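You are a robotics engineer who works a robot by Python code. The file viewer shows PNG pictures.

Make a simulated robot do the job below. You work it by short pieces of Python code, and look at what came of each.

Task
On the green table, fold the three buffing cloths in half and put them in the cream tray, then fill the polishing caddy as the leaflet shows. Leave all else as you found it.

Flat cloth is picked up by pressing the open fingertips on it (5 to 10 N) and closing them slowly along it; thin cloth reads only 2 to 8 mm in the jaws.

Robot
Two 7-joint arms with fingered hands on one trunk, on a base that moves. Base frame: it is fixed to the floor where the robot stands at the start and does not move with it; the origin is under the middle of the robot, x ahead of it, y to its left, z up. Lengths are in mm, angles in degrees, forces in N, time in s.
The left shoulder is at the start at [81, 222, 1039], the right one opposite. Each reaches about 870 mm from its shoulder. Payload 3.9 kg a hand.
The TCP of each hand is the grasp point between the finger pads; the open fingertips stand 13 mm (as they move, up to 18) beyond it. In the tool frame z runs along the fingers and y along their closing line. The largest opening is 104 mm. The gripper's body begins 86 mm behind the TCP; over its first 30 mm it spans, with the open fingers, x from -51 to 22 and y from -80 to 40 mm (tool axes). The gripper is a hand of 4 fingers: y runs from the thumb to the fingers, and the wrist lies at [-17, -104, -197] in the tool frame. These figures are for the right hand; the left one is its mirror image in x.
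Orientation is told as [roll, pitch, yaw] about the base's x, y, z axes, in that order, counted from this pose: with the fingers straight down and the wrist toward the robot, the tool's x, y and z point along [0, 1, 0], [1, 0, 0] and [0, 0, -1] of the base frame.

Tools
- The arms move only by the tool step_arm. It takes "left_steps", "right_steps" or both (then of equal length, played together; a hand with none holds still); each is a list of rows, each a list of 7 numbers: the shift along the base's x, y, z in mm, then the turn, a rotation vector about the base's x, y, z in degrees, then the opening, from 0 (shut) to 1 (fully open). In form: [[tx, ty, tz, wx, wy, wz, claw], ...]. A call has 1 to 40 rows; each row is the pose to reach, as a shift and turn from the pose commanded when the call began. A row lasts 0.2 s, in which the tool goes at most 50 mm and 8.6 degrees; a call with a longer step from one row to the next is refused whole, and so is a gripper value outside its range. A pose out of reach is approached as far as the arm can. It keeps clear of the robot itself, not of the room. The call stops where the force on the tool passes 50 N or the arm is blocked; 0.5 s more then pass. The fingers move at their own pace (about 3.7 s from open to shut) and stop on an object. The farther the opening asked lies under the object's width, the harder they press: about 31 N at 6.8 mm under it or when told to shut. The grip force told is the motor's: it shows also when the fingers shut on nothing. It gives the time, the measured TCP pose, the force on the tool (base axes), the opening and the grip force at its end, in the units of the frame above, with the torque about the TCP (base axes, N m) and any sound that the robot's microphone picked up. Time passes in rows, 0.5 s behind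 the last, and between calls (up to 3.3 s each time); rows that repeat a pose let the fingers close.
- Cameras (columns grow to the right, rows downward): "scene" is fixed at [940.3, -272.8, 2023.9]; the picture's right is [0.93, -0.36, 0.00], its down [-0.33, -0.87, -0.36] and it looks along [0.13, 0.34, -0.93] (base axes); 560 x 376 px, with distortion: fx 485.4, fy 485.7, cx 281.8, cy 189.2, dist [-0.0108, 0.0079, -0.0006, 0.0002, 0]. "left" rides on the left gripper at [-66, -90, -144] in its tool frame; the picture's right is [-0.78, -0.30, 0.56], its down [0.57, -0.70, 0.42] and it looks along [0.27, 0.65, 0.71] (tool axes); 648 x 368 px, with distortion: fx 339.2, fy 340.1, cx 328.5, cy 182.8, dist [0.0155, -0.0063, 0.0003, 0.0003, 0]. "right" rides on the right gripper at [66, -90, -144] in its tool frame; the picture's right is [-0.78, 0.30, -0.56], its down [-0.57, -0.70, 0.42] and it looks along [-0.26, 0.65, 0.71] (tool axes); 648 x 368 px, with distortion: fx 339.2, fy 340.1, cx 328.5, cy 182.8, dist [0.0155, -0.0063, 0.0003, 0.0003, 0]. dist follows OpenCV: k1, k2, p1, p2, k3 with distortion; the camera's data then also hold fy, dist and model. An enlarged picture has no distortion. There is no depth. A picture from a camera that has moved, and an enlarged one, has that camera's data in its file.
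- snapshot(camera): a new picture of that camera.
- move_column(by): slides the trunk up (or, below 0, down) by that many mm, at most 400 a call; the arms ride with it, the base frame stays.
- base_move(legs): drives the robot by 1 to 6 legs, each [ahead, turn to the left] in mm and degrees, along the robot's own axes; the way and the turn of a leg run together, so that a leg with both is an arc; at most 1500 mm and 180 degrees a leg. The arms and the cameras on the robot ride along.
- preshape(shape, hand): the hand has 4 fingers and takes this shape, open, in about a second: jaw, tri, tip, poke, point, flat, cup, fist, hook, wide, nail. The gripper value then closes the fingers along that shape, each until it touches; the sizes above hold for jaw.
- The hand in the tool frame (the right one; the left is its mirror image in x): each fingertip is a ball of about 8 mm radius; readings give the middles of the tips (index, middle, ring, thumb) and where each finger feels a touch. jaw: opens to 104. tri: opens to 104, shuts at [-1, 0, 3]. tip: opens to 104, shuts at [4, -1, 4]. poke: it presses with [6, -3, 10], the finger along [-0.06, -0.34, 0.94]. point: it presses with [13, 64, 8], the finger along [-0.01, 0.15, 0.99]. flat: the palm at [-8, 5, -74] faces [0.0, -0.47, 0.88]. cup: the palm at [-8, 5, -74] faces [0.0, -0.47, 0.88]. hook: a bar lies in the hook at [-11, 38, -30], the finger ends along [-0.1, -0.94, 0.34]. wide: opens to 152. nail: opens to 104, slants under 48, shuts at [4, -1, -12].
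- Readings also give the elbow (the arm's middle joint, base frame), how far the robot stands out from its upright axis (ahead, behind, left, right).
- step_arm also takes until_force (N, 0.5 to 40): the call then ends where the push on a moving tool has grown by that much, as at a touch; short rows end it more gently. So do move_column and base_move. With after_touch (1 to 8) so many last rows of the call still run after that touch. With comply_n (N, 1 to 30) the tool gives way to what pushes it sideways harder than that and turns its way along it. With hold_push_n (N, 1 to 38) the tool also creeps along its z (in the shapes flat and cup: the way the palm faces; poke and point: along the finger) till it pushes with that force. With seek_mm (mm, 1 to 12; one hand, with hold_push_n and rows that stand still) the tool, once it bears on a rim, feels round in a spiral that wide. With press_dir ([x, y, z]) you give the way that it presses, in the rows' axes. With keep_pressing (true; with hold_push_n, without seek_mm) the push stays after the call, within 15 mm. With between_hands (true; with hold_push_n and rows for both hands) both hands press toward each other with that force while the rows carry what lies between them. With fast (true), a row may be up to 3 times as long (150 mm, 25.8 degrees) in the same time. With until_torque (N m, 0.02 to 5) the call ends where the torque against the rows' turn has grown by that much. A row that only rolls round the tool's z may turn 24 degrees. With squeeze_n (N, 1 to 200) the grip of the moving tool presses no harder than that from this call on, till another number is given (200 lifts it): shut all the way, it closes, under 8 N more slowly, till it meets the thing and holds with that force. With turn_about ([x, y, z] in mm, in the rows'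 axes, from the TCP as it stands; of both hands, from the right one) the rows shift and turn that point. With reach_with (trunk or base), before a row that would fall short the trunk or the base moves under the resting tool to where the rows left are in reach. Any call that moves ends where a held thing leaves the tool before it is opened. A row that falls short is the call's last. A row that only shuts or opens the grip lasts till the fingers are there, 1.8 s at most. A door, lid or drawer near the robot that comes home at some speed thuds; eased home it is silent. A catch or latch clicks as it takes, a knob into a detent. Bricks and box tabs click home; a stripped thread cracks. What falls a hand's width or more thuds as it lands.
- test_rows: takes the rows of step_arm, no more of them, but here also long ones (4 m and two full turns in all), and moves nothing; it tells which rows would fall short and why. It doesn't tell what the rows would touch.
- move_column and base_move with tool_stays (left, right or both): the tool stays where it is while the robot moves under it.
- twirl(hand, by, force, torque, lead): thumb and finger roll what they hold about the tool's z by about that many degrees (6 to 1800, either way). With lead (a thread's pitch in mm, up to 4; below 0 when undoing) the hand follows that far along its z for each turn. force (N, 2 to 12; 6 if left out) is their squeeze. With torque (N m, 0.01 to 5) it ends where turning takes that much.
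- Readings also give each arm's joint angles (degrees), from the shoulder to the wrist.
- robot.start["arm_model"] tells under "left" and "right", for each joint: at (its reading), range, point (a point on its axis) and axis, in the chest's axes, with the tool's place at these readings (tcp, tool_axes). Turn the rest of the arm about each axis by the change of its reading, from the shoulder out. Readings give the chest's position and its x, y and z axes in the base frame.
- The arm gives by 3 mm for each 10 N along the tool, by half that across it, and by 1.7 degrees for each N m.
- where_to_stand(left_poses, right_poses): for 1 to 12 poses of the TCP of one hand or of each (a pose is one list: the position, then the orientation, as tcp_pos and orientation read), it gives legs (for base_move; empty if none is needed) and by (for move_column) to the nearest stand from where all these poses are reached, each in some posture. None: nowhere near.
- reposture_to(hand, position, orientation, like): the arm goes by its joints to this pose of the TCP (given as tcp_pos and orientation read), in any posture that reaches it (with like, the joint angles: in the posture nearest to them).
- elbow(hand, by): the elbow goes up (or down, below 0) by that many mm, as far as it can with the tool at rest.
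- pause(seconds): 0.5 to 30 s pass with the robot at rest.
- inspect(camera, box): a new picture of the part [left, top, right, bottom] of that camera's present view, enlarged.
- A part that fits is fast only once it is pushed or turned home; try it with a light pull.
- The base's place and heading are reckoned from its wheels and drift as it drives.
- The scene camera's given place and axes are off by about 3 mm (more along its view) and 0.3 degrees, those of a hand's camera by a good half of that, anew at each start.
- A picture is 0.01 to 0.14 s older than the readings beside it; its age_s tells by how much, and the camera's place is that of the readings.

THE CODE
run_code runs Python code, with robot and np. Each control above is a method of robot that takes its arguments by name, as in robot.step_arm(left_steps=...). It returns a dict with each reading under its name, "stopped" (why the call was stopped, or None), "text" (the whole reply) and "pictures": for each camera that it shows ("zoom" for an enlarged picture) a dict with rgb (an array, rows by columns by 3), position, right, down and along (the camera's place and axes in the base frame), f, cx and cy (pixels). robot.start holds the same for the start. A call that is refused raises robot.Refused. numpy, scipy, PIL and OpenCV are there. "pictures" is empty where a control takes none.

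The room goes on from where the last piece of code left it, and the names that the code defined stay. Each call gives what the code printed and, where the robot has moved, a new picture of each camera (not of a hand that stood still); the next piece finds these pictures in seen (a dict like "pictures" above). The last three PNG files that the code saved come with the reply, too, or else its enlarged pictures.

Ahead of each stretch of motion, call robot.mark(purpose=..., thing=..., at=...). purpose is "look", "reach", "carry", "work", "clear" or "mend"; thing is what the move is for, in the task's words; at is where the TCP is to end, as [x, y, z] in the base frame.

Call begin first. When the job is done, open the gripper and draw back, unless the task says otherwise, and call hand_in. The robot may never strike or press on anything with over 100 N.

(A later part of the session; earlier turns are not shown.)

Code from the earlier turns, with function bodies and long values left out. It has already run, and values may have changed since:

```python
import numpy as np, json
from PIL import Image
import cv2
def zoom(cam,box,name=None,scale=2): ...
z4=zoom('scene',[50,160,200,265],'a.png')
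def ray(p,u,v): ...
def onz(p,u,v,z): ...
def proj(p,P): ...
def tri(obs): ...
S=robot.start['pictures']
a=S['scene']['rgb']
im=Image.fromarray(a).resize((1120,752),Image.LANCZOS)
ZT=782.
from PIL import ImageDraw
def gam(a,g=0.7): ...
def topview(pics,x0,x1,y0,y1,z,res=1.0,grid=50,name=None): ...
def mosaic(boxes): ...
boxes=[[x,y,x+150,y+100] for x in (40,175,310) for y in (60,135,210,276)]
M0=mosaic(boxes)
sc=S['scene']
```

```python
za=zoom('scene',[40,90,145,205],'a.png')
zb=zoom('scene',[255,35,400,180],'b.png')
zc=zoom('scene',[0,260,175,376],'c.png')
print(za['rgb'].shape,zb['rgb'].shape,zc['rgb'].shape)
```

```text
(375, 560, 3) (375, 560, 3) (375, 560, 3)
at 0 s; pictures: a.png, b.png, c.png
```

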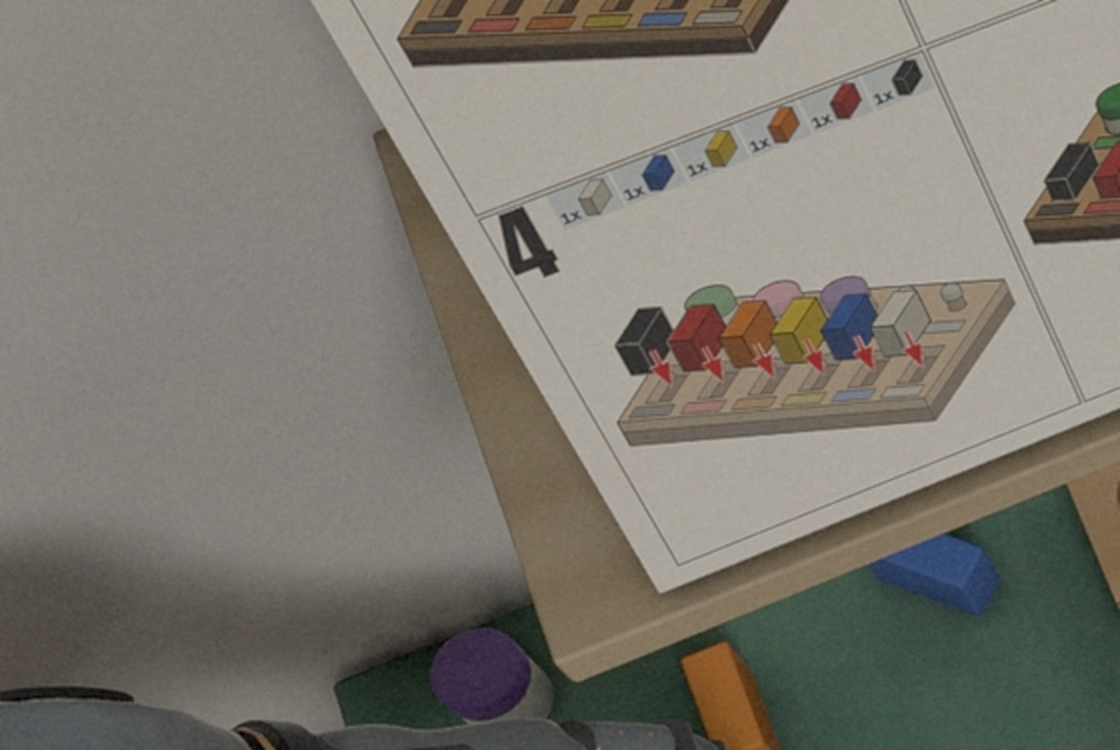

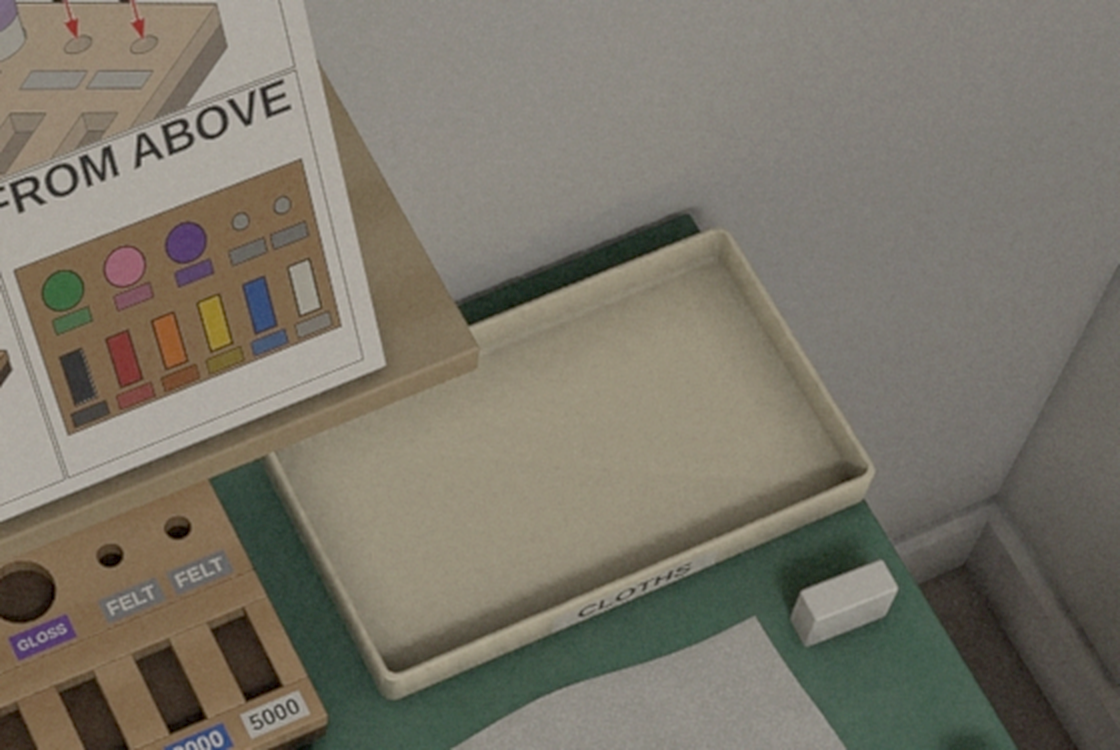

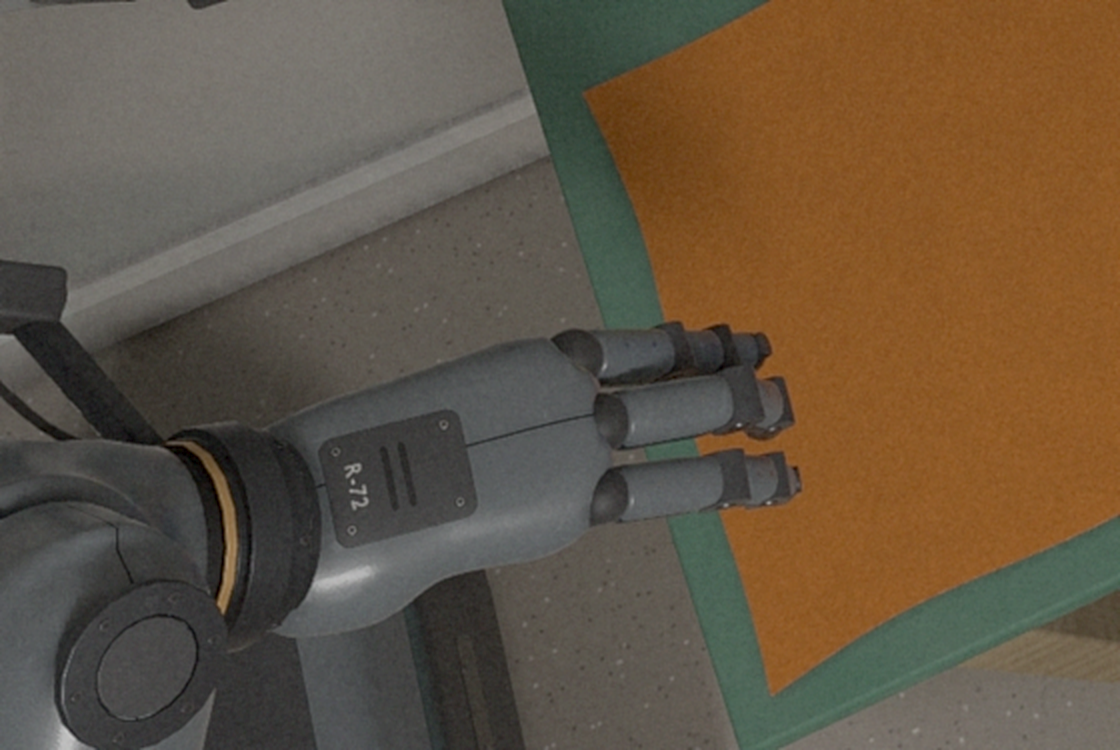

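```python
from scipy.spatial.transform import Rotation as Rot
from scipy.optimize import least_squares
def P2(p,u,v,z): return onz(p,(u+.5)/2-.5,(v+.5)/2-.5,z)
A=np.radians(3.55); U=np.array([np.cos(A),np.sin(A),0]); V=np.array([-np.sin(A),np.cos(A),0]); Z=np.array([0,0,1.])
def uv(P): P=np.array(P); return np.array([P@U,P@V,P[2]]).round(1)
def xy(u,v,z): return u*U+v*V+z*Z
print('tbl BL',uv(P2(za,335,686,ZT)),'BR',uv(P2(zb,688,212,ZT)),'FL',uv(P2(zc,742,749,ZT)), uv(onz(sc,442,223,ZT)))
print('baseboard foot',uv(P2(zc,550,157,0)),uv(P2(zc,100,350,0)),uv(P2(zb,972,569,0)))
for h in (70,80,100): print('bb top back',h,uv(P2(zc,525,92,h)),uv(P2(zb,995,497,h)))
for z in (1070,1080,1090,1100,1110):
    print(z,'back',uv(P2(za,374,134,z)),'FL',uv(P2(za,554,660,z)),'FR',uv(P2(zb,478,349,z)),'FRbot',uv(P2(zb,478,370,z-20)),'FLbot',uv(P2(za,573,682,z-20)))
for h in (20,25,30,35):
    print('tray',h,[uv(P2(zb,u,v,ZT+h))[:2].tolist() for u,v in [(380,683),(879,470),(721,226)]], 'bottom',[uv(P2(zb,u,v,ZT))[:2].tolist() for u,v in [(392,702),(868,497),(600,614)]])
print('base front',[uv(P2(zc,486,570,h)) for h in (100,200,300)],[P2(zc,486,570,h).round() for h in (100,200,300)])
AM=robot.start['arm_model']
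R0=np.array([[0,1,0],[1,0,0],[0,0,-1.]]).T
def ori2R(o): return Rot.from_euler('xyz',o,degrees=True).as_matrix()@R0
def R2ori(R): return Rot.from_matrix(R@R0.T).as_euler('xyz',degrees=True)
def fk(h,q):
    m=AM[h]; R=np.eye(3); t=np.zeros(3); pts=[]
    for i in range(7):
        p=np.array(m['point'][i]); a=np.array(m['axis'][i]); a=a/np.linalg.norm(a)
        pts.append(R@p+t)
        Ri=Rot.from_rotvec(a*np.radians(q[i]-m['at'][i])).as_matrix()
        t=t+R@(p-Ri@p); R=R@Ri
    return R@np.array(m['tcp'])+t, R@np.array(m['tool_axes']).T, np.array(pts)
for h in AM:
    p,R,pts=fk(h,AM[h]['at']); print(h,p,R2ori(R), np.linalg.norm(pts[3]-pts[1]),np.linalg.norm(pts[5]-pts[3]))
```

```text
tbl BL [558.6 348.  782. ] BR [1468.9  353.8  782. ] FL [ 561.6 -163.2  782. ] [1472.  -158.1  782. ]
baseboard foot [330.3 341.1  -0. ] [ 34.  341.5   0. ] [1869.6  344.     0. ]
bb top back 70 [347.9 364.5  70. ] [1890.2  373.3   70. ]
bb top back 80 [350.9 360.9  80. ] [1885.3  369.7   80. ]
bb top back 100 [356.7 353.8 100. ] [1875.4  362.5  100. ]
1070 back [ 708.8  384.3 1070. ] FL [ 709.4  170.  1070. ] FR [1225.6  170.6 1070. ] FRbot [1227.2  171.5 1050. ] FLbot [ 708.4  170.4 1050. ]
1080 back [ 711.   376.8 1080. ] FL [ 711.7  164.7 1080. ] FR [1222.4  165.4 1080. ] FRbot [1224.1  166.3 1060. ] FLbot [ 710.6  165.2 1060. ]
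1090 back [ 713.2  369.4 1090. ] FL [ 713.9  159.5 1090. ] FR [1219.2  160.1 1090. ] FRbot [1221.   161.1 1070. ] FLbot [ 712.8  160.1 1070. ]
1100 back [ 715.5  361.9 1100. ] FL [ 716.1  154.2 1100. ] FR [1216.   154.9 1100. ] FRbot [1217.8  156.  1080. ] FLbot [ 715.   154.9 1080. ]
1110 back [ 717.7  354.4 1110. ] FL [ 718.3  149.  1110. ] FR [1212.8  149.6 1110. ] FRbot [1214.7  150.8 1090. ] FLbot [ 717.2  149.8 1090. ]
tray 20 [[1174.3, 149.0], [1477.8, 150.7], [1472.8, 326.6]] bottom [[1179.6, 144.1], [1473.1, 146.2], [1305.0, 144.2]]
tray 25 [[1173.3, 147.1], [1475.5, 148.7], [1470.6, 323.9]] bottom [[1179.6, 144.1], [1473.1, 146.2], [1305.0, 144.2]]
tray 30 [[1172.2, 145.1], [1473.3, 146.7], [1468.3, 321.2]] bottom [[1179.6, 144.1], [1473.1, 146.2], [1305.0, 144.2]]
tray 35 [[1171.2, 143.2], [1471.0, 144.8], [1466.1, 318.5]] bottom [[1179.6, 144.1], [1473.1, 146.2], [1305.0, 144.2]]
base front [array([255.9,  86.9, 100. ]), array([290.5,  65.2, 200. ]), array([325.1,  43.5, 300. ])] [array([250., 103., 100.]), array([286.,  83., 200.]), array([322.,  64., 300.])]
left [ 632.8  221.1 -191.2] [-0.25798645 -0.34939312  0.04948731] 290.6202504988253 348.84637019754126
right [ 590.1  -37.7 -103.7] [-0.13200777  0.05676005 -0.46415032] 290.6873578262392 342.88722635875484
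at 0 s; pictures: none, as the robot has not moved
```

```python
def toolR(yaw,tilt=0,roll=0):
    # yaw in the table frame (90 = facing the wall); tilt: fingers lean forward
    return Rot.from_euler('z',yaw+3.55,degrees=True).as_matrix()@Rot.from_euler('y',-tilt,degrees=True).as_matrix()@Rot.from_euler('x',roll,degrees=True).as_matrix()@R0
print(toolR(-3.55,30).round(2))
def chestT(st):
    u,v,hd,z=st
    return xy(u,v,z),Rot.from_euler('z',hd+3.55,degrees=True).as_matrix()
def ik(h,st,P,R,q0):
    c,Rc=chestT(st); Pl=Rc.T@(P-c); Rl=Rc.T@R
    rg=np.array(AM[h]['range']); mid=rg.mean(1); half=(rg[:,1]-rg[:,0])/2
    def f(q):
        p,Rr,pts=fk(h,q)
        return np.r_[(p-Pl),Rot.from_matrix(Rr@Rl.T).as_rotvec()*300, 1.5*((q-mid)/half)**3]
    s=least_squares(f,np.clip(q0,rg[:,0]+1,rg[:,1]-1),bounds=(rg[:,0],rg[:,1]),max_nfev=60)
    p,Rr,pts=fk(h,s.x)
    return s.x,np.linalg.norm(s.fun[:6]),np.minimum(s.x-rg[:,0],rg[:,1]-s.x).min(),uv(c+Rc@pts[3])
tasks=[('left','white',(1167,-22,795),90,0),('left','whiteup',(1167,0,940),90,25),('left','trayup',(1227,180,940),90,30),('left','tray',(1227,292,800),90,30),
('left','blue',(890,-22,795),90,0),('left','orange',(612,-22,795),90,0),('left','orangeup',(612,-22,940),90,20),('left','purple',(620,305,815),90,10),('left','yellow',(820,125,810),30,0),('left','blueblk',(805,270,810),130,0),
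('right','white',(1357,-22,795),90,0),('right','trayup',(1417,180,940),90,30),('right','tray',(1417,292,800),90,30),('right','blue',(1080,-22,795),90,0),('right','orange',(802,-22,795),90,0),('right','orangeup',(802,-22,940),90,20),
('right','pink',(1435,-52,815),70,0),('right','whiteblk',(1425,88,810),0,0),('right','pinkhole',(965,265,830),90,12),('right','slot6',(1115,195,830),90,0)]
for st in [(900,-400,78,1100),(950,-400,88,1100)]:
    print(st)
    for h,n,p,yw,tl in tasks:
        q,e,m,el=ik(h,st,xy(*p),toolR(yw,tl),np.array(AM[h]['at']))
        print(' ',h,n,'err %.1f margin %.0f'%(e,m),q.round(),el.round())
def pose(p,yw,tl=0): return list(xy(*p).round(1))+list(R2ori(toolR(yw,tl)).round(1))
L=[pose(p,yw,tl) for h,n,p,yw,tl in tasks if h=='left']; Rr=[pose(p,yw,tl) for h,n,p,yw,tl in tasks if h=='right']
r=robot.where_to_stand(left_poses=[[float(a) for a in x] for x in L],right_poses=[[float(a) for a in x] for x in Rr]); print(r['text'])
```

```text
[[ 0.    0.87  0.5 ]
 [ 1.    0.    0.  ]
 [ 0.    0.5  -0.87]]
(900, -400, 78, 1100)
  left white err 0.0 margin 6 [  57.    1.  -78.   96.   19. -109.  106.] [811. -59. 940.]
  left whiteup err 0.0 margin 2 [  40.  -17.  -65.   92.  -36. -113.   71.] [ 858. -148.  894.]
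  left trayup err 0.0 margin 26 [ 94.   3. -91.  71.  30. -89. 109.] [ 864.  -22. 1107.]
  left tray err 11.9 margin 0 [  87.  -22. -147.   20.   70.  -51.  114.] [ 922.  -96. 1025.]
  left blue err 0.0 margin 8 [-20.   1. -48. 136. -40. -92.  37.] [ 700. -371.  822.]
  left orange err 40.1 margin 0 [ -8. -23.  27. 144.  -2. -96. -27.] [ 792. -315.  827.]
  left orangeup err 41.5 margin 0 [ 170.   46.  115.  144.  -77.  -52. -150.] [ 635. -213. 1411.]
  left purple err 0.0 margin 44 [ 12.  39.  -2. 100.  22. -65.  25.] [ 542. -160.  887.]
  left yellow err 0.0 margin 17 [  8.  45. -14. 127.  56. -76.  -7.] [ 517. -178.  897.]
  left blueblk err 0.0 margin 16 [ 31.   5. -12.  86. -22. -99.  64.] [ 731. -110.  866.]
  right white err 4.9 margin 0 [  55.  110.  -86.  114.  -89.   19. -172.] [1410. -404. 1186.]
  right trayup err 24.1 margin 0 [  55.   95.  -68.   91.  -89.    7. -172.] [1421. -340. 1149.]
  right tray err 0.0 margin 32 [  80.   57. -115.   48. -129.  -15. -113.] [1350. -166. 1115.]
  right blue err 0.0 margin 8 [  75.   73.  -87.  136. -138.   63.  -97.] [1392. -229. 1136.]
  right orange err 0.0 margin 31 [ 113.    8. -100.  101. -115.   67.  -64.] [1082.  -82. 1207.]
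  right orangeup err 0.0 margin 30 [ 134.   15.  -91.  114. -114.   79.  -56.] [1075. -137. 1311.]
  right pink err 0.0 margin 16 [  30.  119.  -63.  111.  -89.   18. -156.] [1394. -427. 1220.]
  right whiteblk err 0.0 margin 36 [  82.   74.  -97.   83. -114.   79.  -70.] [1390. -229. 1156.]
  right pinkhole err 0.0 margin 40 [  98.   29. -101.   74. -124.   44. -102.] [1208.  -80. 1162.]
  right slot6 err 0.0 margin 44 [  88.   57.  -93.   89. -110.   45. -128.] [1335. -153. 1155.]
(950, -400, 88, 1100)
  left white err 0.1 margin 9 [  57.    0.  -82.  100.   19. -106.  103.] [808. -80. 941.]
  left whiteup err 0.0 margin 5 [  38.  -17.  -70.   98.  -35. -110.   68.] [ 861. -169.  886.]
  left trayup err 0.0 margin 20 [ 86.  -3. -83.  71.  17. -88. 101.] [ 863.  -46. 1067.]
  left tray err 13.3 margin 0 [  87.  -23. -131.   25.   51.  -50.  114.] [ 929. -103. 1031.]
  left blue err 0.0 margin 8 [-17.   3. -47. 136. -33. -91.  31.] [ 738. -392.  817.]
  left orange err 1.0 margin 0 [ -5. -23.  24. 144.   0. -97. -33.] [ 831. -321.  828.]
  left orangeup err 4.1 margin 0 [ 170.   44.  128.  144.  -71.  -48. -153.] [ 672. -256. 1414.]
  left purple err 0.0 margin 52 [ 24.  33.  -7.  89.  24. -63.  17.] [ 591. -168.  893.]
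  left yellow err 0.0 margin 24 [ 19.  47. -23. 120.  63. -73. -13.] [ 537. -200.  918.]
  left blueblk err 0.0 margin 18 [ 37.  10. -24.  81. -10. -97.  68.] [ 721. -116.  888.]
  right white err 0.0 margin 17 [  -2.  130.  -38.  123. -110.    5. -131.] [1409. -320. 1272.]
  right trayup err 0.0 margin 27 [ -20.  120.   -2.   98. -119.   -2. -123.] [1432. -305. 1231.]
  right tray err 0.0 margin 37 [  58.   79.  -83.   68. -124.   -4. -135.] [1432. -188. 1100.]
  right blue err 0.0 margin 3 [  84.   73.  -98.  141. -140.   69.  -81.] [1396. -139. 1162.]
  right orange err 0.0 margin 31 [ 113.    8. -101.   98. -112.   70.  -60.] [1076.  -54. 1206.]
  right orangeup err 0.0 margin 33 [ 135.   14.  -94.  109. -108.   82.  -54.] [1069. -114. 1311.]
  right pink err 0.0 margin 13 [  24.  134.  -66.  123. -108.   10. -126.] [1402. -369. 1279.]
  right whiteblk err 0.0 margin 32 [  75.   89.  -92.   96. -115.   83.  -62.] [1438. -211. 1162.]
  right pinkhole err 0.0 margin 36 [  97.   36. -101.   81. -128.   50.  -94.] [1234.  -38. 1169.]
  right slot6 err 0.0 margin 45 [  84.   66.  -91.   99. -117.   51. -117.] [1374. -114. 1157.]
legs: None
by: None
at 0 s; pictures: scene
```

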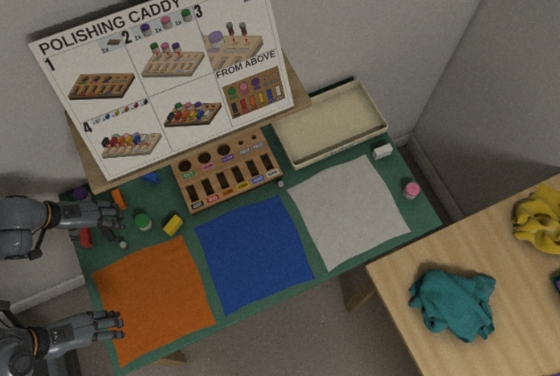

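```python
def fl(x): return [float(a) for a in x]
def legs_end(legs,st=(0.4,1.0,0.1)):
    x,y,h=st; h=np.radians(h)
    for a,t in legs:
        t=np.radians(t)
        if abs(t)<1e-6: x+=a*np.cos(h); y+=a*np.sin(h)
        else: x+=a/t*(np.sin(h+t)-np.sin(h)); y-=a/t*(np.cos(h+t)-np.cos(h))
        h+=t
    return uv([x,y,0])[:2],round(np.degrees(h)-3.55,1)
def wts(L,R):
    r=robot.where_to_stand(left_poses=[fl(pose(*a)) for a in L],right_poses=[fl(pose(*a)) for a in R])
    print(r['text'].replace('\n',' | '), legs_end(r['legs']) if r.get('legs') else None)
trayL=[((1227,180,940),90,30),((1227,292,800),90,30)]; trayR=[((1417,180,940),90,30),((1417,292,800),90,30)]
wts(trayL,trayR)
wts(trayL+[((1167,-22,795),90,0)],trayR+[((1357,-22,795),90,0)])
wts(trayL+[((890,-22,795),90,0)],trayR+[((1080,-22,795),90,0)])
wts(trayL+[((612,-22,795),90,0)],trayR+[((802,-22,795),90,0)])
wts([((612,-22,795),90,0)],[((802,-22,795),90,0)])
```

```text
legs: [[0.0, -9.5], [912.4, 0.0], [0.0, 69.5]] | by: 0.0 (array([ 889.7, -203.5]), np.float64(56.6))
legs: [[0.0, -9.5], [912.4, 0.0], [0.0, 69.5]] | by: 0.0 (array([ 889.7, -203.5]), np.float64(56.6))
legs: [[0.0, -15.9], [1092.0, 0.0], [0.0, 75.9]] | by: -400.0 (array([1030.8, -360.8]), np.float64(56.6))
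legs: None | by: None None
legs: [[0.0, 18.4], [237.2, 0.0], [0.0, -18.4]] | by: 0.0 (array([229.6,  62.2]), np.float64(-3.4))
at 0 s; pictures: scene
```

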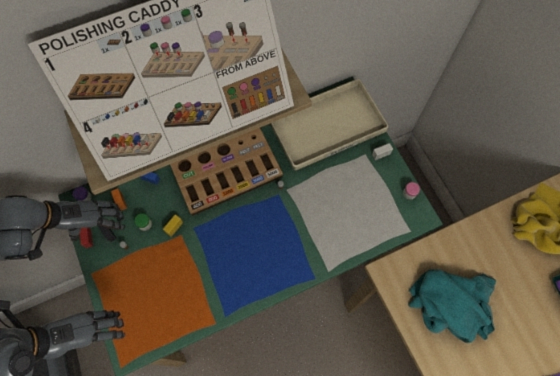

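```python
def topuv(pics,u0,u1,v0,v1,z,res=0.5,grid=20,name=None,g=0.7,marks=None):
    us=np.arange(u0,u1,res); vs=np.arange(v1,v0,-res)
    X,Y=np.meshgrid(us,vs); P=X.ravel()[:,None]*U+Y.ravel()[:,None]*V+z*Z
    out=np.zeros(X.shape+(3,),np.uint8)
    for p in pics:
        q=proj(p,P).reshape(X.shape+(2,)).astype(np.float32)
        h,w=p['rgb'].shape[:2]
        m=(q[...,0]>1)&(q[...,0]<w-2)&(q[...,1]>1)&(q[...,1]<h-2)
        im=cv2.remap(np.ascontiguousarray(p['rgb']),q[...,0],q[...,1],cv2.INTER_CUBIC)
        out[m]=im[m]
    im=Image.fromarray(gam(out,g)); d=ImageDraw.Draw(im,'RGBA')
    if grid:
        for x in np.arange(np.ceil(u0/grid)*grid,u1,grid):
            d.line([((x-u0)/res,0),((x-u0)/res,im.height)],fill=(255,255,255,60)); d.text(((x-u0)/res+2,2),str(int(x)),fill=(255,255,0,255))
        for y in np.arange(np.ceil(v0/grid)*grid,v1,grid):
            d.line([(0,(v1-y)/res),(im.width,(v1-y)/res)],fill=(255,255,255,60)); d.text((2,(v1-y)/res+2),str(int(y)),fill=(255,255,0,255))
    for m in marks or []:
        x=(m[0]-u0)/res;y=(v1-m[1])/res
        d.line([(x-6,y),(x+6,y)],fill=(255,0,255,255)); d.line([(x,y-6),(x,y+6)],fill=(255,0,255,255))
    if name: im.save(name)
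    return im
def side(ims,name):
    W=sum(i.width for i in ims);H=max(i.height for i in ims); o=Image.new('RGB',(W,H)); x=0
    for i in ims: o.paste(i,(x,0)); x+=i.width
    o.save(name)
side([topuv(p,540,880,-180,140,783,0.6,20) for p in ([sc]+M0,[S['right']],[S['left']])],'a.png')
topuv([sc]+M0,540,1500,-180,370,783,0.6,50,'b.png')
print(fk('right',AM['left']['at'])[0],R2ori(fk('right',AM['left']['at'])[1]))
```

```text
[ 632.7391935  -221.33443669 -191.20544271] [ 0.26497088 -0.34934734 -0.06278445]
at 0 s; pictures: a.png, b.png
```

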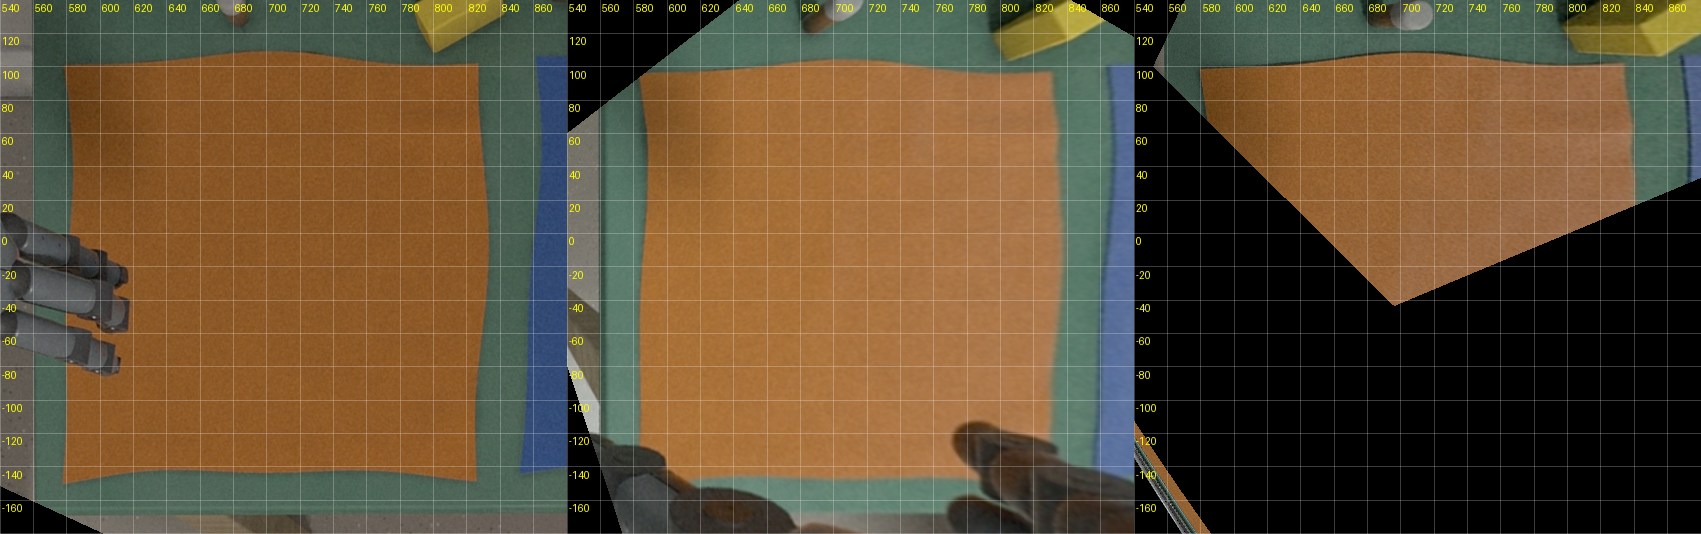

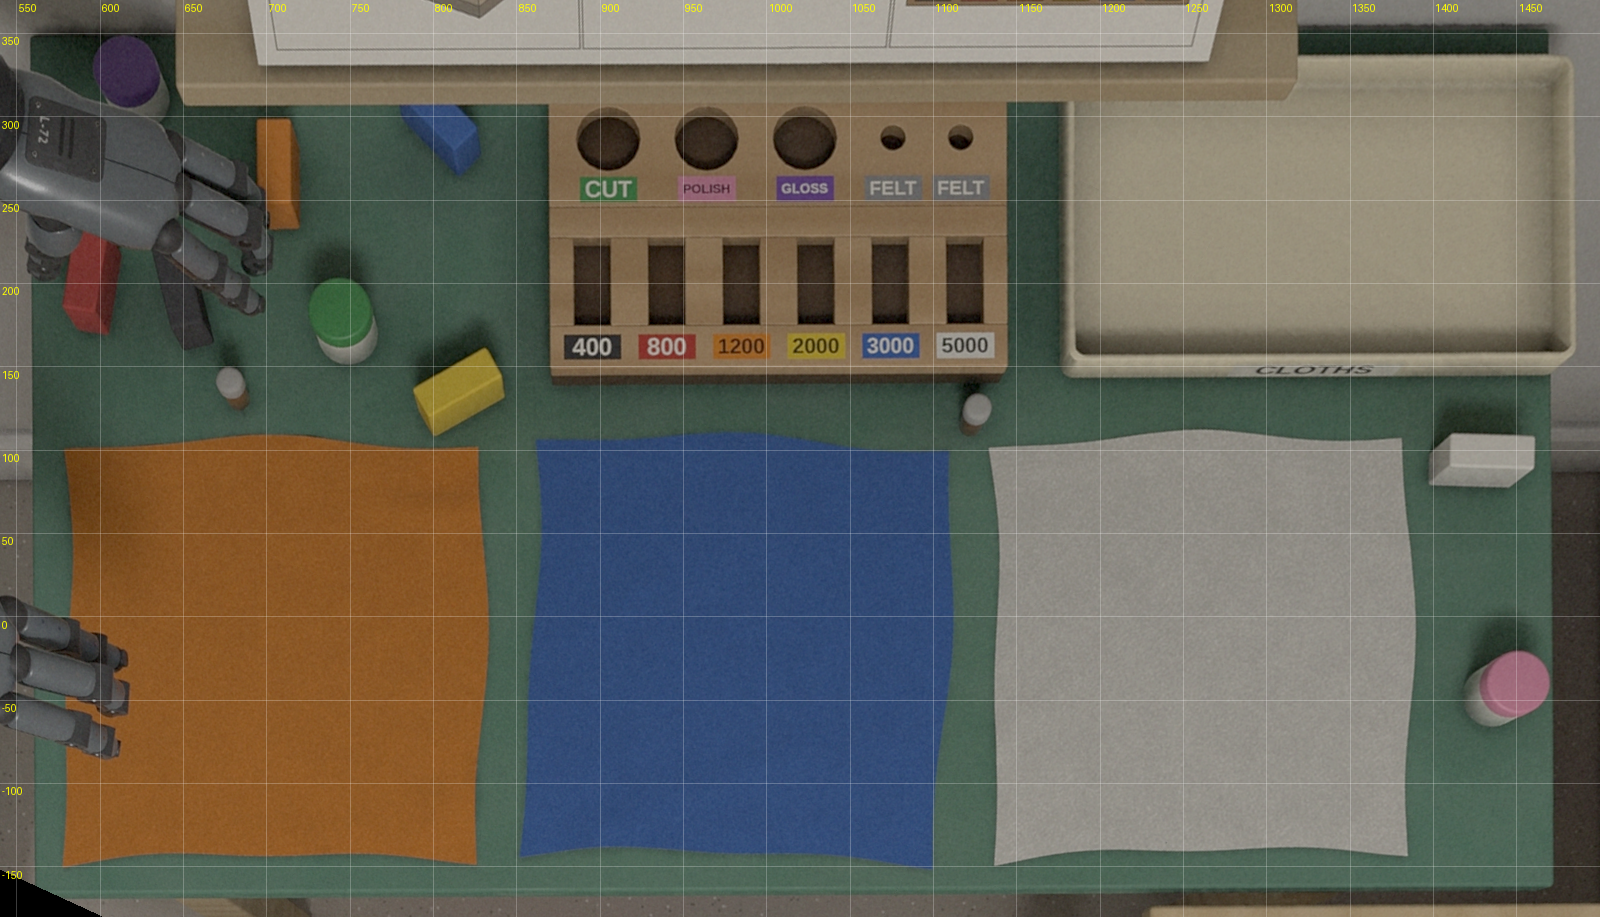

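```python
from scipy.spatial.transform import Slerp
from scipy.interpolate import PchipInterpolator
last=dict(robot.start)
OFF={'left':np.zeros(3),'right':np.zeros(3)}   # told pose = map pose + OFF (table frame)
CLAW={'left':1.0,'right':1.0}
def upd(r):
    for k,v in r.items():
        if k not in('pictures',): last[k]=v
    return r
def cur(h): return np.array(last[h+'_tcp_pos'],float),ori2R(last[h+'_orientation'])
def show(r,hands=('left','right')):
    print('t',r.get('clock'),'stopped',r.get('stopped'))
    for h in hands:
        if h+'_tcp_pos' in r:
            print(h,'uv',uv(r[h+'_tcp_pos']),'ori',r[h+'_orientation'],'F',r[h+'_wrist_force'],'w',r[h+'_gripper_width'],'g',r[h+'_grasp_force'],'q',np.round(r[h+'_joint angles']).astype(int).tolist(),'elb',uv(r[h+'_elbow']).round().tolist())
    std={'stopped','text','clock','pictures','trunk travel left (down, up)','chest axes','chest position','stands out','robot x, y, heading'}
    for k,v in r.items():
        if k in std: continue
        if any(k==h+'_'+s for h in('left','right') for s in('tcp_pos','orientation','wrist_force','torque','gripper_width','grasp_force','shape','fingertips','joint angles','elbow')): continue
        print('  ',k,v)
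def curve(h,wps,start=None,claw0=None):
    # wps: list of (pos in the base frame, R or None, claw or None)
    p0,Rs=start if start is not None else cur(h)
    P=[p0];Rr=[Rs];C=[CLAW[h] if claw0 is None else claw0]
    for w in wps:
        P.append(np.array(w[0],float)); Rr.append(Rr[-1] if w[1] is None else w[1]); C.append(C[-1] if (len(w)<3 or w[2] is None) else w[2])
    P=np.array(P); rv=np.array([Rot.from_matrix(r@Rs.T).as_rotvec(degrees=True) for r in Rr])
    return np.c_[P-p0,rv,C]
def rows_from(curves,step=35.,rstep=6.,n=None,ease=True,endslow=0.25):
    K=len(curves[0])
    seg=np.max([np.maximum(np.linalg.norm(np.diff(c[:,:3],axis=0),axis=1)/step,np.linalg.norm(np.diff(c[:,3:6],axis=0),axis=1)/rstep) for c in curves],0)
    seg=np.maximum(seg,0.3); s=np.r_[0,np.cumsum(seg)]
    fs=[PchipInterpolator(s,c,axis=0) for c in curves]
    ss=np.linspace(0,s[-1],600); d=np.max([np.maximum(np.linalg.norm(np.diff(f(ss)[:,:3],axis=0),axis=1)/step,np.linalg.norm(np.diff(f(ss)[:,3:6],axis=0),axis=1)/rstep) for f in fs],0)+1e-6
    arc=np.r_[0,np.cumsum(d)]; T=arc[-1]
    if n is None: n=int(np.ceil(T+(1.5 if ease else 0))); n=max(n,1)
    n=min(n,40)
    w=np.ones(n)
    if ease and n>=3: w[0]=0.5; w[-1]=0.35; w[-2]=min(w[-2],0.75)
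    t=np.cumsum(w)/w.sum()*T
    sv=np.interp(t,arc,ss)
    out=[]
    for f in fs:
        a=f(sv); a[:,6]=np.clip(a[:,6],0,1); out.append([[round(float(x),3) for x in row] for row in a])
    return out
def plan(L=None,R=None,**kw):
    hs=[(h,w) for h,w in(('left',L),('right',R)) if w]
    rs=rows_from([curve(h,w) for h,w in hs],**kw)
    return {h+'_steps':r for (h,w),r in zip(hs,rs)}
def run(pl,quiet=False,**kw):
    r=upd(robot.step_arm(**pl,**kw))
    for k,v in pl.items(): CLAW[k[:-6]]=v[-1][6]
    if not quiet: show(r,[k[:-6] for k in pl])
    return r
def test(pl):
    r=robot.test_rows(**pl); print(len(list(pl.values())[0]),'rows:',r['text']); return r
pl=plan(L=[(xy(690,110,862),toolR(0),0.65),(xy(706,69,812),toolR(0),0.53)],R=[(xy(690,-112,865),toolR(0),0.65),(xy(706,-115,812),toolR(0),0.53)],step=25)
r=test(pl); print(r.keys())
def ik_el(h,st,P,R,q0,ez):
    c,Rc=chestT(st); Pl=Rc.T@(P-c); Rl=Rc.T@R
    rg=np.array(AM[h]['range'])
    def f(q):
        p,Rr,pts=fk(h,q)
        return np.r_[(p-Pl),Rot.from_matrix(Rr@Rl.T).as_rotvec()*300, 0.02*(pts[3][2]-ez)]
    s=least_squares(f,np.clip(q0,rg[:,0]+1,rg[:,1]-1),bounds=(rg[:,0],rg[:,1]),max_nfev=80)
    p,Rr,pts=fk(h,s.x)
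    return s.x,np.linalg.norm(s.fun[:6]),np.minimum(s.x-rg[:,0],rg[:,1]-s.x).min(),uv(c+Rc@pts[3])
st=(930,-350,68,1100)
for h,n,p,yw,tl in tasks:
    if 'orange' in n and n!='orange': continue
    if h=='right':
        for q0,ez in((AM['right']['at'],20),(AM['left']['at'],-150)):
            q,e,m,el=ik_el(h,st,xy(*p),toolR(yw,tl),np.array(q0),ez); print(h,n,'err %.1f m %.0f'%(e,m),q.round(),el.round())
    else:
        q,e,m,el=ik(h,st,xy(*p),toolR(yw,tl),np.array(AM[h]['at'])); print(h,n,'err %.1f m %.0f'%(e,m),q.round(),el.round())
```

```text
10 rows: every row is in reach
left fingertips at the last pose, as now bent (base frame): [[760.0, 104.0, 809.0], [759.0, 127.0, 808.0], [758.0, 151.0, 812.0], [640.0, 109.0, 811.0]]
right fingertips at the last pose, as now bent (base frame): [[770.0, -56.0, 809.0], [772.0, -78.0, 808.0], [773.0, -102.0, 812.0], [652.0, -75.0, 811.0]]
dict_keys(['stopped', 'text', 'every row is in reach', 'left fingertips at the last pose, as now bent (base frame)', 'right fingertips at the last pose, as now bent (base frame)', 'pictures'])
left white err 0.0 m 6 [   8.  -13.  -61.  102.  -39. -109.   70.] [ 854. -192.  829.]
left whiteup err 0.0 m 3 [  13.  -20.  -63.  104.  -65. -109.   57.] [ 893. -188.  847.]
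left trayup err 0.0 m 14 [  47.   -4.  -51.   85.  -32. -101.   73.] [898. -25. 912.]
left tray err 0.0 m 29 [ 54.   6. -66.  61. -16. -80.  96.] [876.  16. 937.]
left blue err 13.2 m 0 [-66. -19. -56. 144. -60. -62.  22.] [ 815. -456.  956.]
left orange err 0.0 m 3 [ 118.   55.  127.  141.  -61.  -74. -157.] [ 688.   56. 1267.]
left purple err 0.0 m 29 [-10.  35.  20. 115.  25. -67.  18.] [ 578. -159.  869.]
left yellow err 0.0 m 2 [-21.  42.   9. 142.  57. -77. -12.] [ 541. -194.  897.]
left blueblk err 0.0 m 14 [  14.    1.    2.  107.  -32. -101.   52.] [ 785. -106.  827.]
right white err 0.0 m 5 [  12.   96.  -31.  117. -102.   33. -167.] [1446. -436. 1120.]
right white err 0.0 m 9 [-11.  60.  -8. 135.  45. -62.  18.] [1388. -475.  950.]
right trayup err 8.2 m 0 [  69.   87.  -79.   95.  -90.    7. -172.] [1454. -337. 1152.]
right trayup err 0.0 m 33 [ 21.  54. -15. 111.  46. -43.  16.] [1413. -342.  950.]
right tray err 0.0 m 34 [  83.   52. -113.   57. -114.  -12. -131.] [1396. -171. 1120.]
right tray err 0.0 m 66 [ 39.  43. -43.  75.  40. -18.  19.] [1385. -243.  950.]
right blue err 0.0 m 7 [  79.   57.  -88.  137. -140.   69.  -93.] [1410. -190. 1120.]
right blue err 0.1 m 0 [ 25.  46. -70. 144.   5. -87.  66.] [1379. -313.  910.]
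right orange err 0.0 m 19 [  98.   -4.  -87.   98. -128.   83.  -74.] [1130.  -59. 1120.]
right orange err 0.0 m 13 [  61.   -5.  -92.  110.   20. -102.  100.] [1165. -108.  950.]
right pink err 0.0 m 19 [ -22.   94.    6.  115. -108.   40. -153.] [1430. -480. 1120.]
right pink err 0.0 m 11 [-17.  58.   3. 133.  41. -67.  30.] [1375. -499.  950.]
right whiteblk err 0.0 m 26 [  74.   65.  -80.   89. -122.   89.  -69.] [1433. -233. 1120.]
right whiteblk err 0.1 m 4 [  34.   44.  -39.  101.   20. -111.  104.] [1387. -265.  938.]
right pinkhole err 0.0 m 31 [  92.   17.  -87.   74. -133.   53. -106.] [1243.  -67. 1120.]
right pinkhole err 0.0 m 31 [ 57.   8. -66.  84.  12. -69.  64.] [1230. -117.  950.]
right slot6 err 0.0 m 46 [  83.   44.  -82.   92. -118.   54. -126.] [1368. -140. 1120.]
right slot6 err 0.0 m 38 [ 48.  31. -56. 106.  30. -77.  52.] [1340. -180.  950.]
at 0 s; pictures: scene
```

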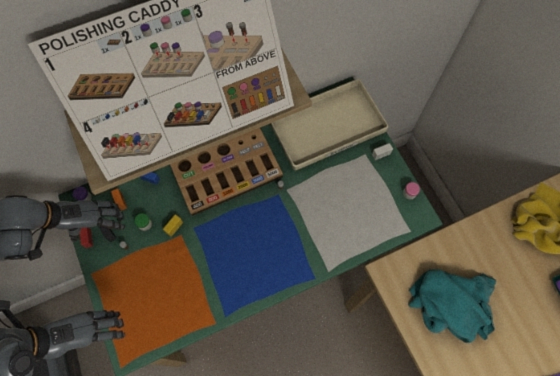

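```python
st0=(0,0,-3.45,1036.4)
Pt=xy(690,-130,920)
q,e,m,el=ik_el('right',st0,Pt,toolR(0),np.array(AM['left']['at']),-90); print(q.round(),e,m,el)
q0=np.array(last['right_joint angles'])
for t in np.linspace(0,1,9):
    p,Rr,pts=fk('right',q0+(q-q0)*t); print(round(t,2),uv(p+[0,0,1036]),uv(pts[5]+[0,0,1036]))
```

```text
[ 61.  29. -34.  88.  35. -91.  42.] 7.871962716391447e-13 23.825063645930783 [ 331.  -317.5  946.4]
0.0 [586.8 -74.1 932.8] [ 481.4  -83.1 1129.4]
0.12 [554.8  57.9 985.2] [ 474.7  -77.2 1143.8]
0.25 [ 535.8  128.2 1101.5] [ 475.1  -78.6 1159.4]
0.38 [ 562.5  115.4 1224.9] [ 483.1  -86.5 1172.4]
0.5 [ 633.9   39.6 1289.7] [ 498.1  -99.2 1179.5]
0.62 [ 715.7  -52.9 1262.9] [ 518.6 -114.2 1177.9]
0.75 [ 764.8 -119.  1159.6] [ 541.9 -129.  1166.5]
0.88 [ 755.2 -141.6 1028.5] [ 565.1 -140.9 1145.4]
1.0 [ 689.8 -131.2  919.6] [ 585.3 -147.7 1116.2]
at 0 s; pictures: none, as the robot has not moved
```

```python
robot.mark(purpose='reach',thing='orange buffing cloth',at=fl(xy(706,-115,797)))
try:
    r=upd(robot.reposture_to(hand='right',position=fl(xy(680,-140,920)),orientation=fl(R2ori(toolR(0))),like=fl(q)))
    show(r); print(r['text'])
except robot.Refused as e: print('refused',e)
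```

```text
t 4.9 stopped None
left uv [645.9 181.6 844.7] ori [-0.3, -0.3, 0.0] F [-0.5, -0.1, -0.2] w 103.7 g 0.1 q [32, 18, -7, 105, 14, -97, 20] elb [278.0, 272.0, 821.0]
right uv [ 680.2 -140.4  919.5] ori [0.1, 0.1, 3.4] F [0.0, 0.1, -0.2] w 103.7 g 0.1 q [58, 30, -32, 91, 34, -93, 42] elb [324.0, -324.0, 937.0]
clock: 4.9
left_tcp_pos: [633.4, 221.2, 844.7]
left_orientation: [-0.3, -0.3, 0.0]
left_wrist_force: [-0.5, -0.1, -0.2]
left_torque: [0.01, -0.09, 0.01]
left_gripper_width: 103.7
left_grasp_force: 0.1
left_shape: jaw
left_fingertips: [[-11.2, 58.9, 2.4], [11.0, 60.9, 3.8], [34.6, 60.0, -0.2], [-1.1, -60.0, 0.9]]
left_joint angles: [32.4, 17.8, -7.1, 105.1, 13.6, -97.0, 19.8]
left_elbow: [261.1, 289.0, 821.1]
right_tcp_pos: [687.6, -98.0, 919.5]
right_orientation: [0.1, 0.1, 3.4]
right_wrist_force: [0.0, 0.1, -0.2]
right_torque: [0.0, -0.02, 0.0]
right_gripper_width: 103.7
right_grasp_force: 0.1
right_shape: jaw
right_fingertips: [[11.5, 58.5, 3.2], [-11.2, 60.0, 4.5], [-35.0, 59.7, 0.0], [0.1, -59.7, 1.7]]
right_joint angles: [58.3, 29.7, -31.8, 91.0, 34.3, -92.8, 41.5]
right_elbow: [343.9, -302.9, 936.9]
trunk travel left (down, up): [-489.0, 451.0]
robot x, y, heading: [0.4, 1.0, 0.1]
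stands out: [760.0, 240.0, 360.0, 380.0]
chest position: [0.2, 0.1, 1036.6]
chest axes: [[1.0, 0.0, -0.0002], [0.0, 1.0, 0.0], [0.0002, 0.0, 1.0]]
at 5 s; pictures: scene, right
```

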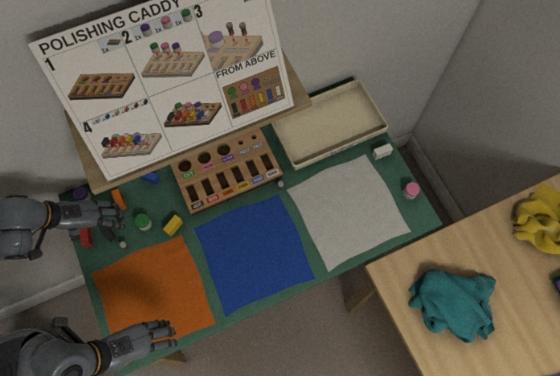

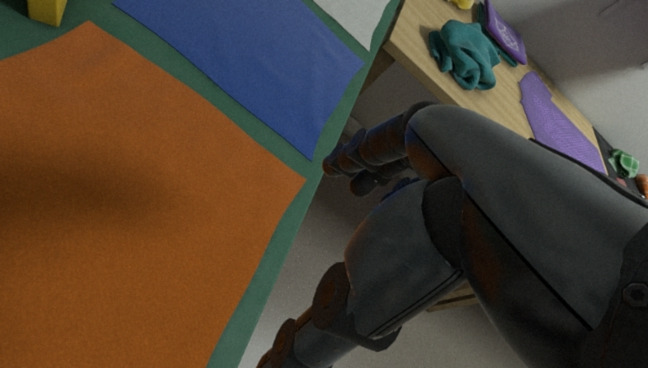

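```python
R1=seen['right']; SC1=seen['scene']
z=zoom('right',[330,230,560,368],'a.png')
for u,v in [(430,310),(470,290),(470,303)]:
    print([uv(onz(R1,u,v,h)).round().tolist() for h in (0,200,400)])
zb2=zoom('scene',[0,250,190,376],'b.png')
side([topuv([R1],540,880,-180,140,783,0.6,20),topuv([R1],400,1800,-1500,-100,0,2.5,100)],'c.png')
```

```text
[[1305.0, -1142.0, 0.0], [1171.0, -942.0, 200.0], [1037.0, -741.0, 400.0]]
[[1540.0, -1398.0, 0.0], [1362.0, -1149.0, 200.0], [1184.0, -900.0, 400.0]]
[[1471.0, -1400.0, 0.0], [1306.0, -1151.0, 200.0], [1140.0, -902.0, 400.0]]
at 5 s; pictures: a.png, b.png, c.png
```

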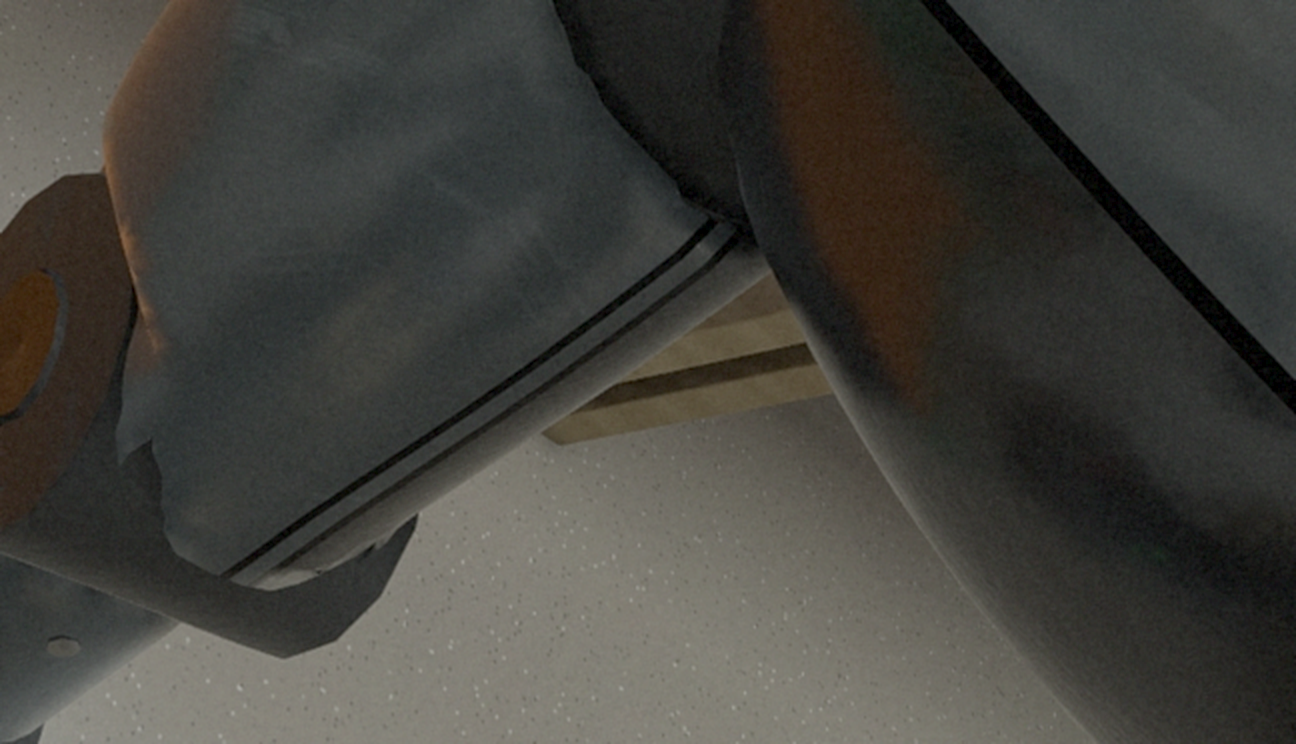

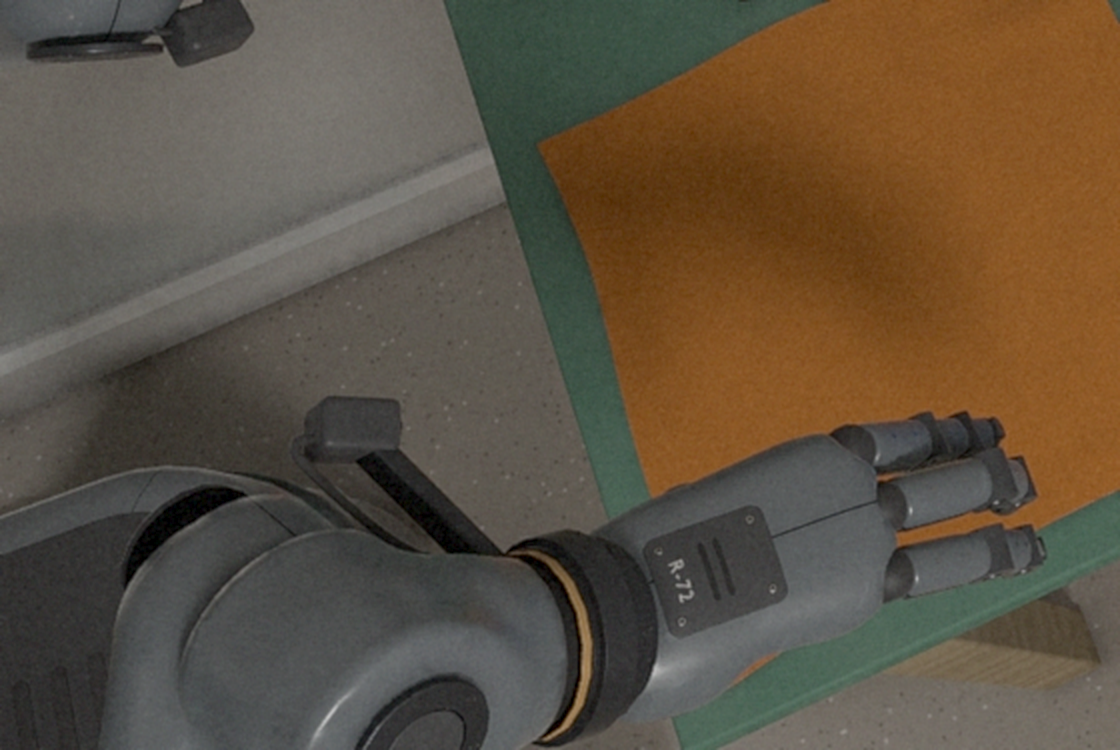

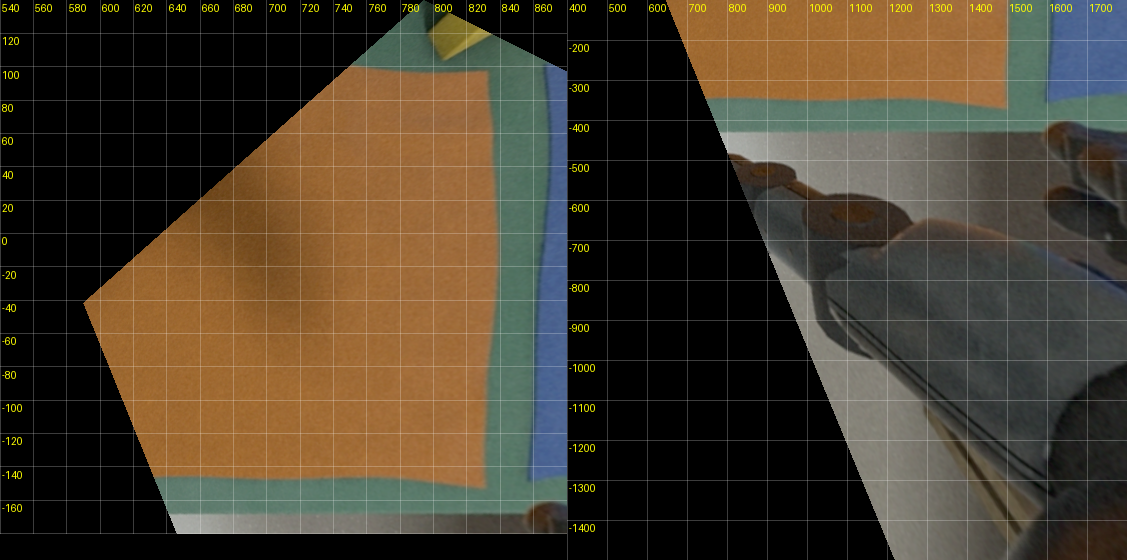

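```python
for h in (150,250,350): print(h,[P2(zb2,u,v,h).round().tolist() for u,v in [(0,515),(150,468),(290,480),(440,550)]])
robot.mark(purpose='reach',thing='orange buffing cloth',at=fl(xy(706,-115,797)))
pl=plan(L=[(xy(690,110,862),toolR(0),0.65),(xy(706,69,814),toolR(0),0.53)],R=[(xy(698,-122,868),toolR(0),0.65),(xy(706,-116,814),toolR(0),0.53)],step=22)
test(pl)
r=run(pl); print(r['left_fingertips'],r['right_fingertips'])
```

```text
150 [[13.0, 236.0, 150.0], [106.0, 230.0, 150.0], [188.0, 191.0, 150.0], [268.0, 115.0, 150.0]]
250 [[62.0, 208.0, 250.0], [151.0, 203.0, 250.0], [228.0, 166.0, 250.0], [304.0, 94.0, 250.0]]
350 [[112.0, 181.0, 350.0], [195.0, 176.0, 350.0], [268.0, 141.0, 350.0], [340.0, 73.0, 350.0]]
9 rows: every row is in reach
left fingertips at the last pose, as now bent (base frame): [[760.0, 104.0, 811.0], [759.0, 127.0, 810.0], [758.0, 151.0, 814.0], [640.0, 109.0, 813.0]]
right fingertips at the last pose, as now bent (base frame): [[770.0, -56.0, 812.0], [772.0, -79.0, 811.0], [774.0, -103.0, 815.0], [652.0, -76.0, 813.0]]
t 7.1 stopped None
left uv [705.7  69.3 813.9] ori [0.1, 0.0, 3.6] F [0.1, 0.1, -0.1] w 53.8 g 0.1 q [45, 13, -21, 84, 9, -87, 35] elb [321.0, 224.0, 856.0]
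right uv [ 705.6 -115.3  813.9] ori [-0.1, 0.1, 3.6] F [0.3, 0.1, -0.1] w 54.7 g 0.1 q [54, 24, -39, 82, 28, -80, 43] elb [315.0, -303.0, 904.0]
   left joints allow a turn about the tool's z of [100.0, -20.0]
   right joints allow a turn about the tool's z of [20.0, -80.0]
[[-10.2, 33.6, 3.8], [11.2, 35.7, 3.4], [32.6, 36.4, -0.3], [-0.5, -35.4, 2.4]] [[10.4, 34.6, 4.5], [-11.0, 35.1, 4.3], [-33.1, 35.8, -0.4], [0.3, -36.4, 3.2]]
at 7 s; pictures: scene, right, left
```

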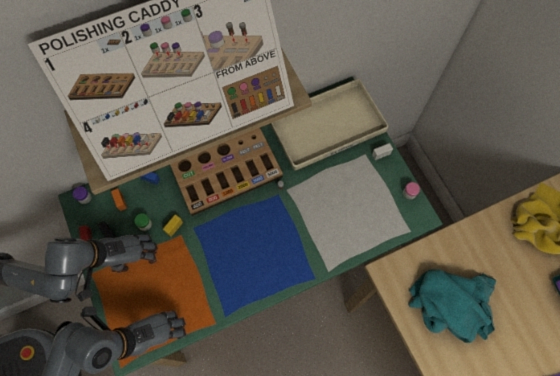

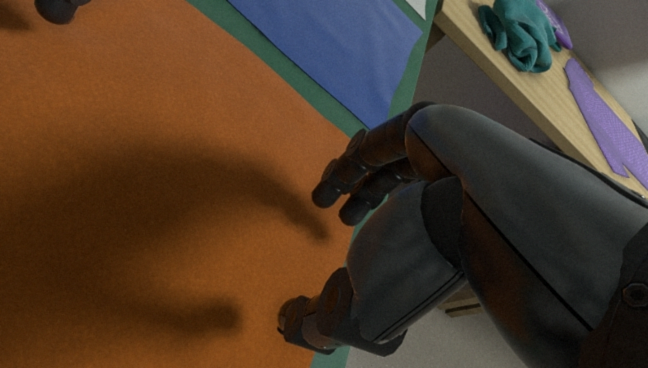

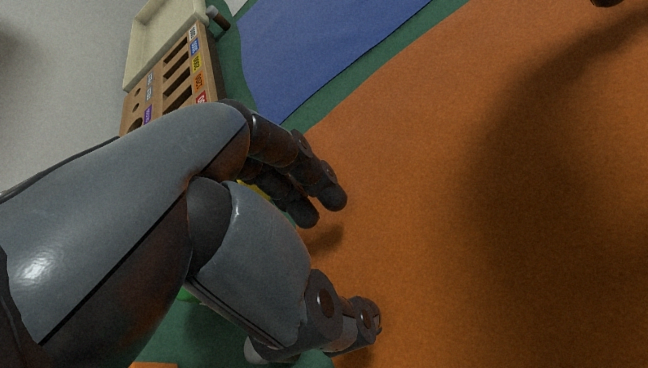

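```python
R2=seen['right']; L2=seen['left']
side([topuv([p],540,900,-180,140,784,0.6,20) for p in (R2,L2)],'a.png')
zb3=zoom('scene',[0,250,190,376],'b.png')
zl=zoom('scene',[50,160,200,260],'c.png')
```

```text
at 7 s; pictures: a.png, b.png, c.png
```

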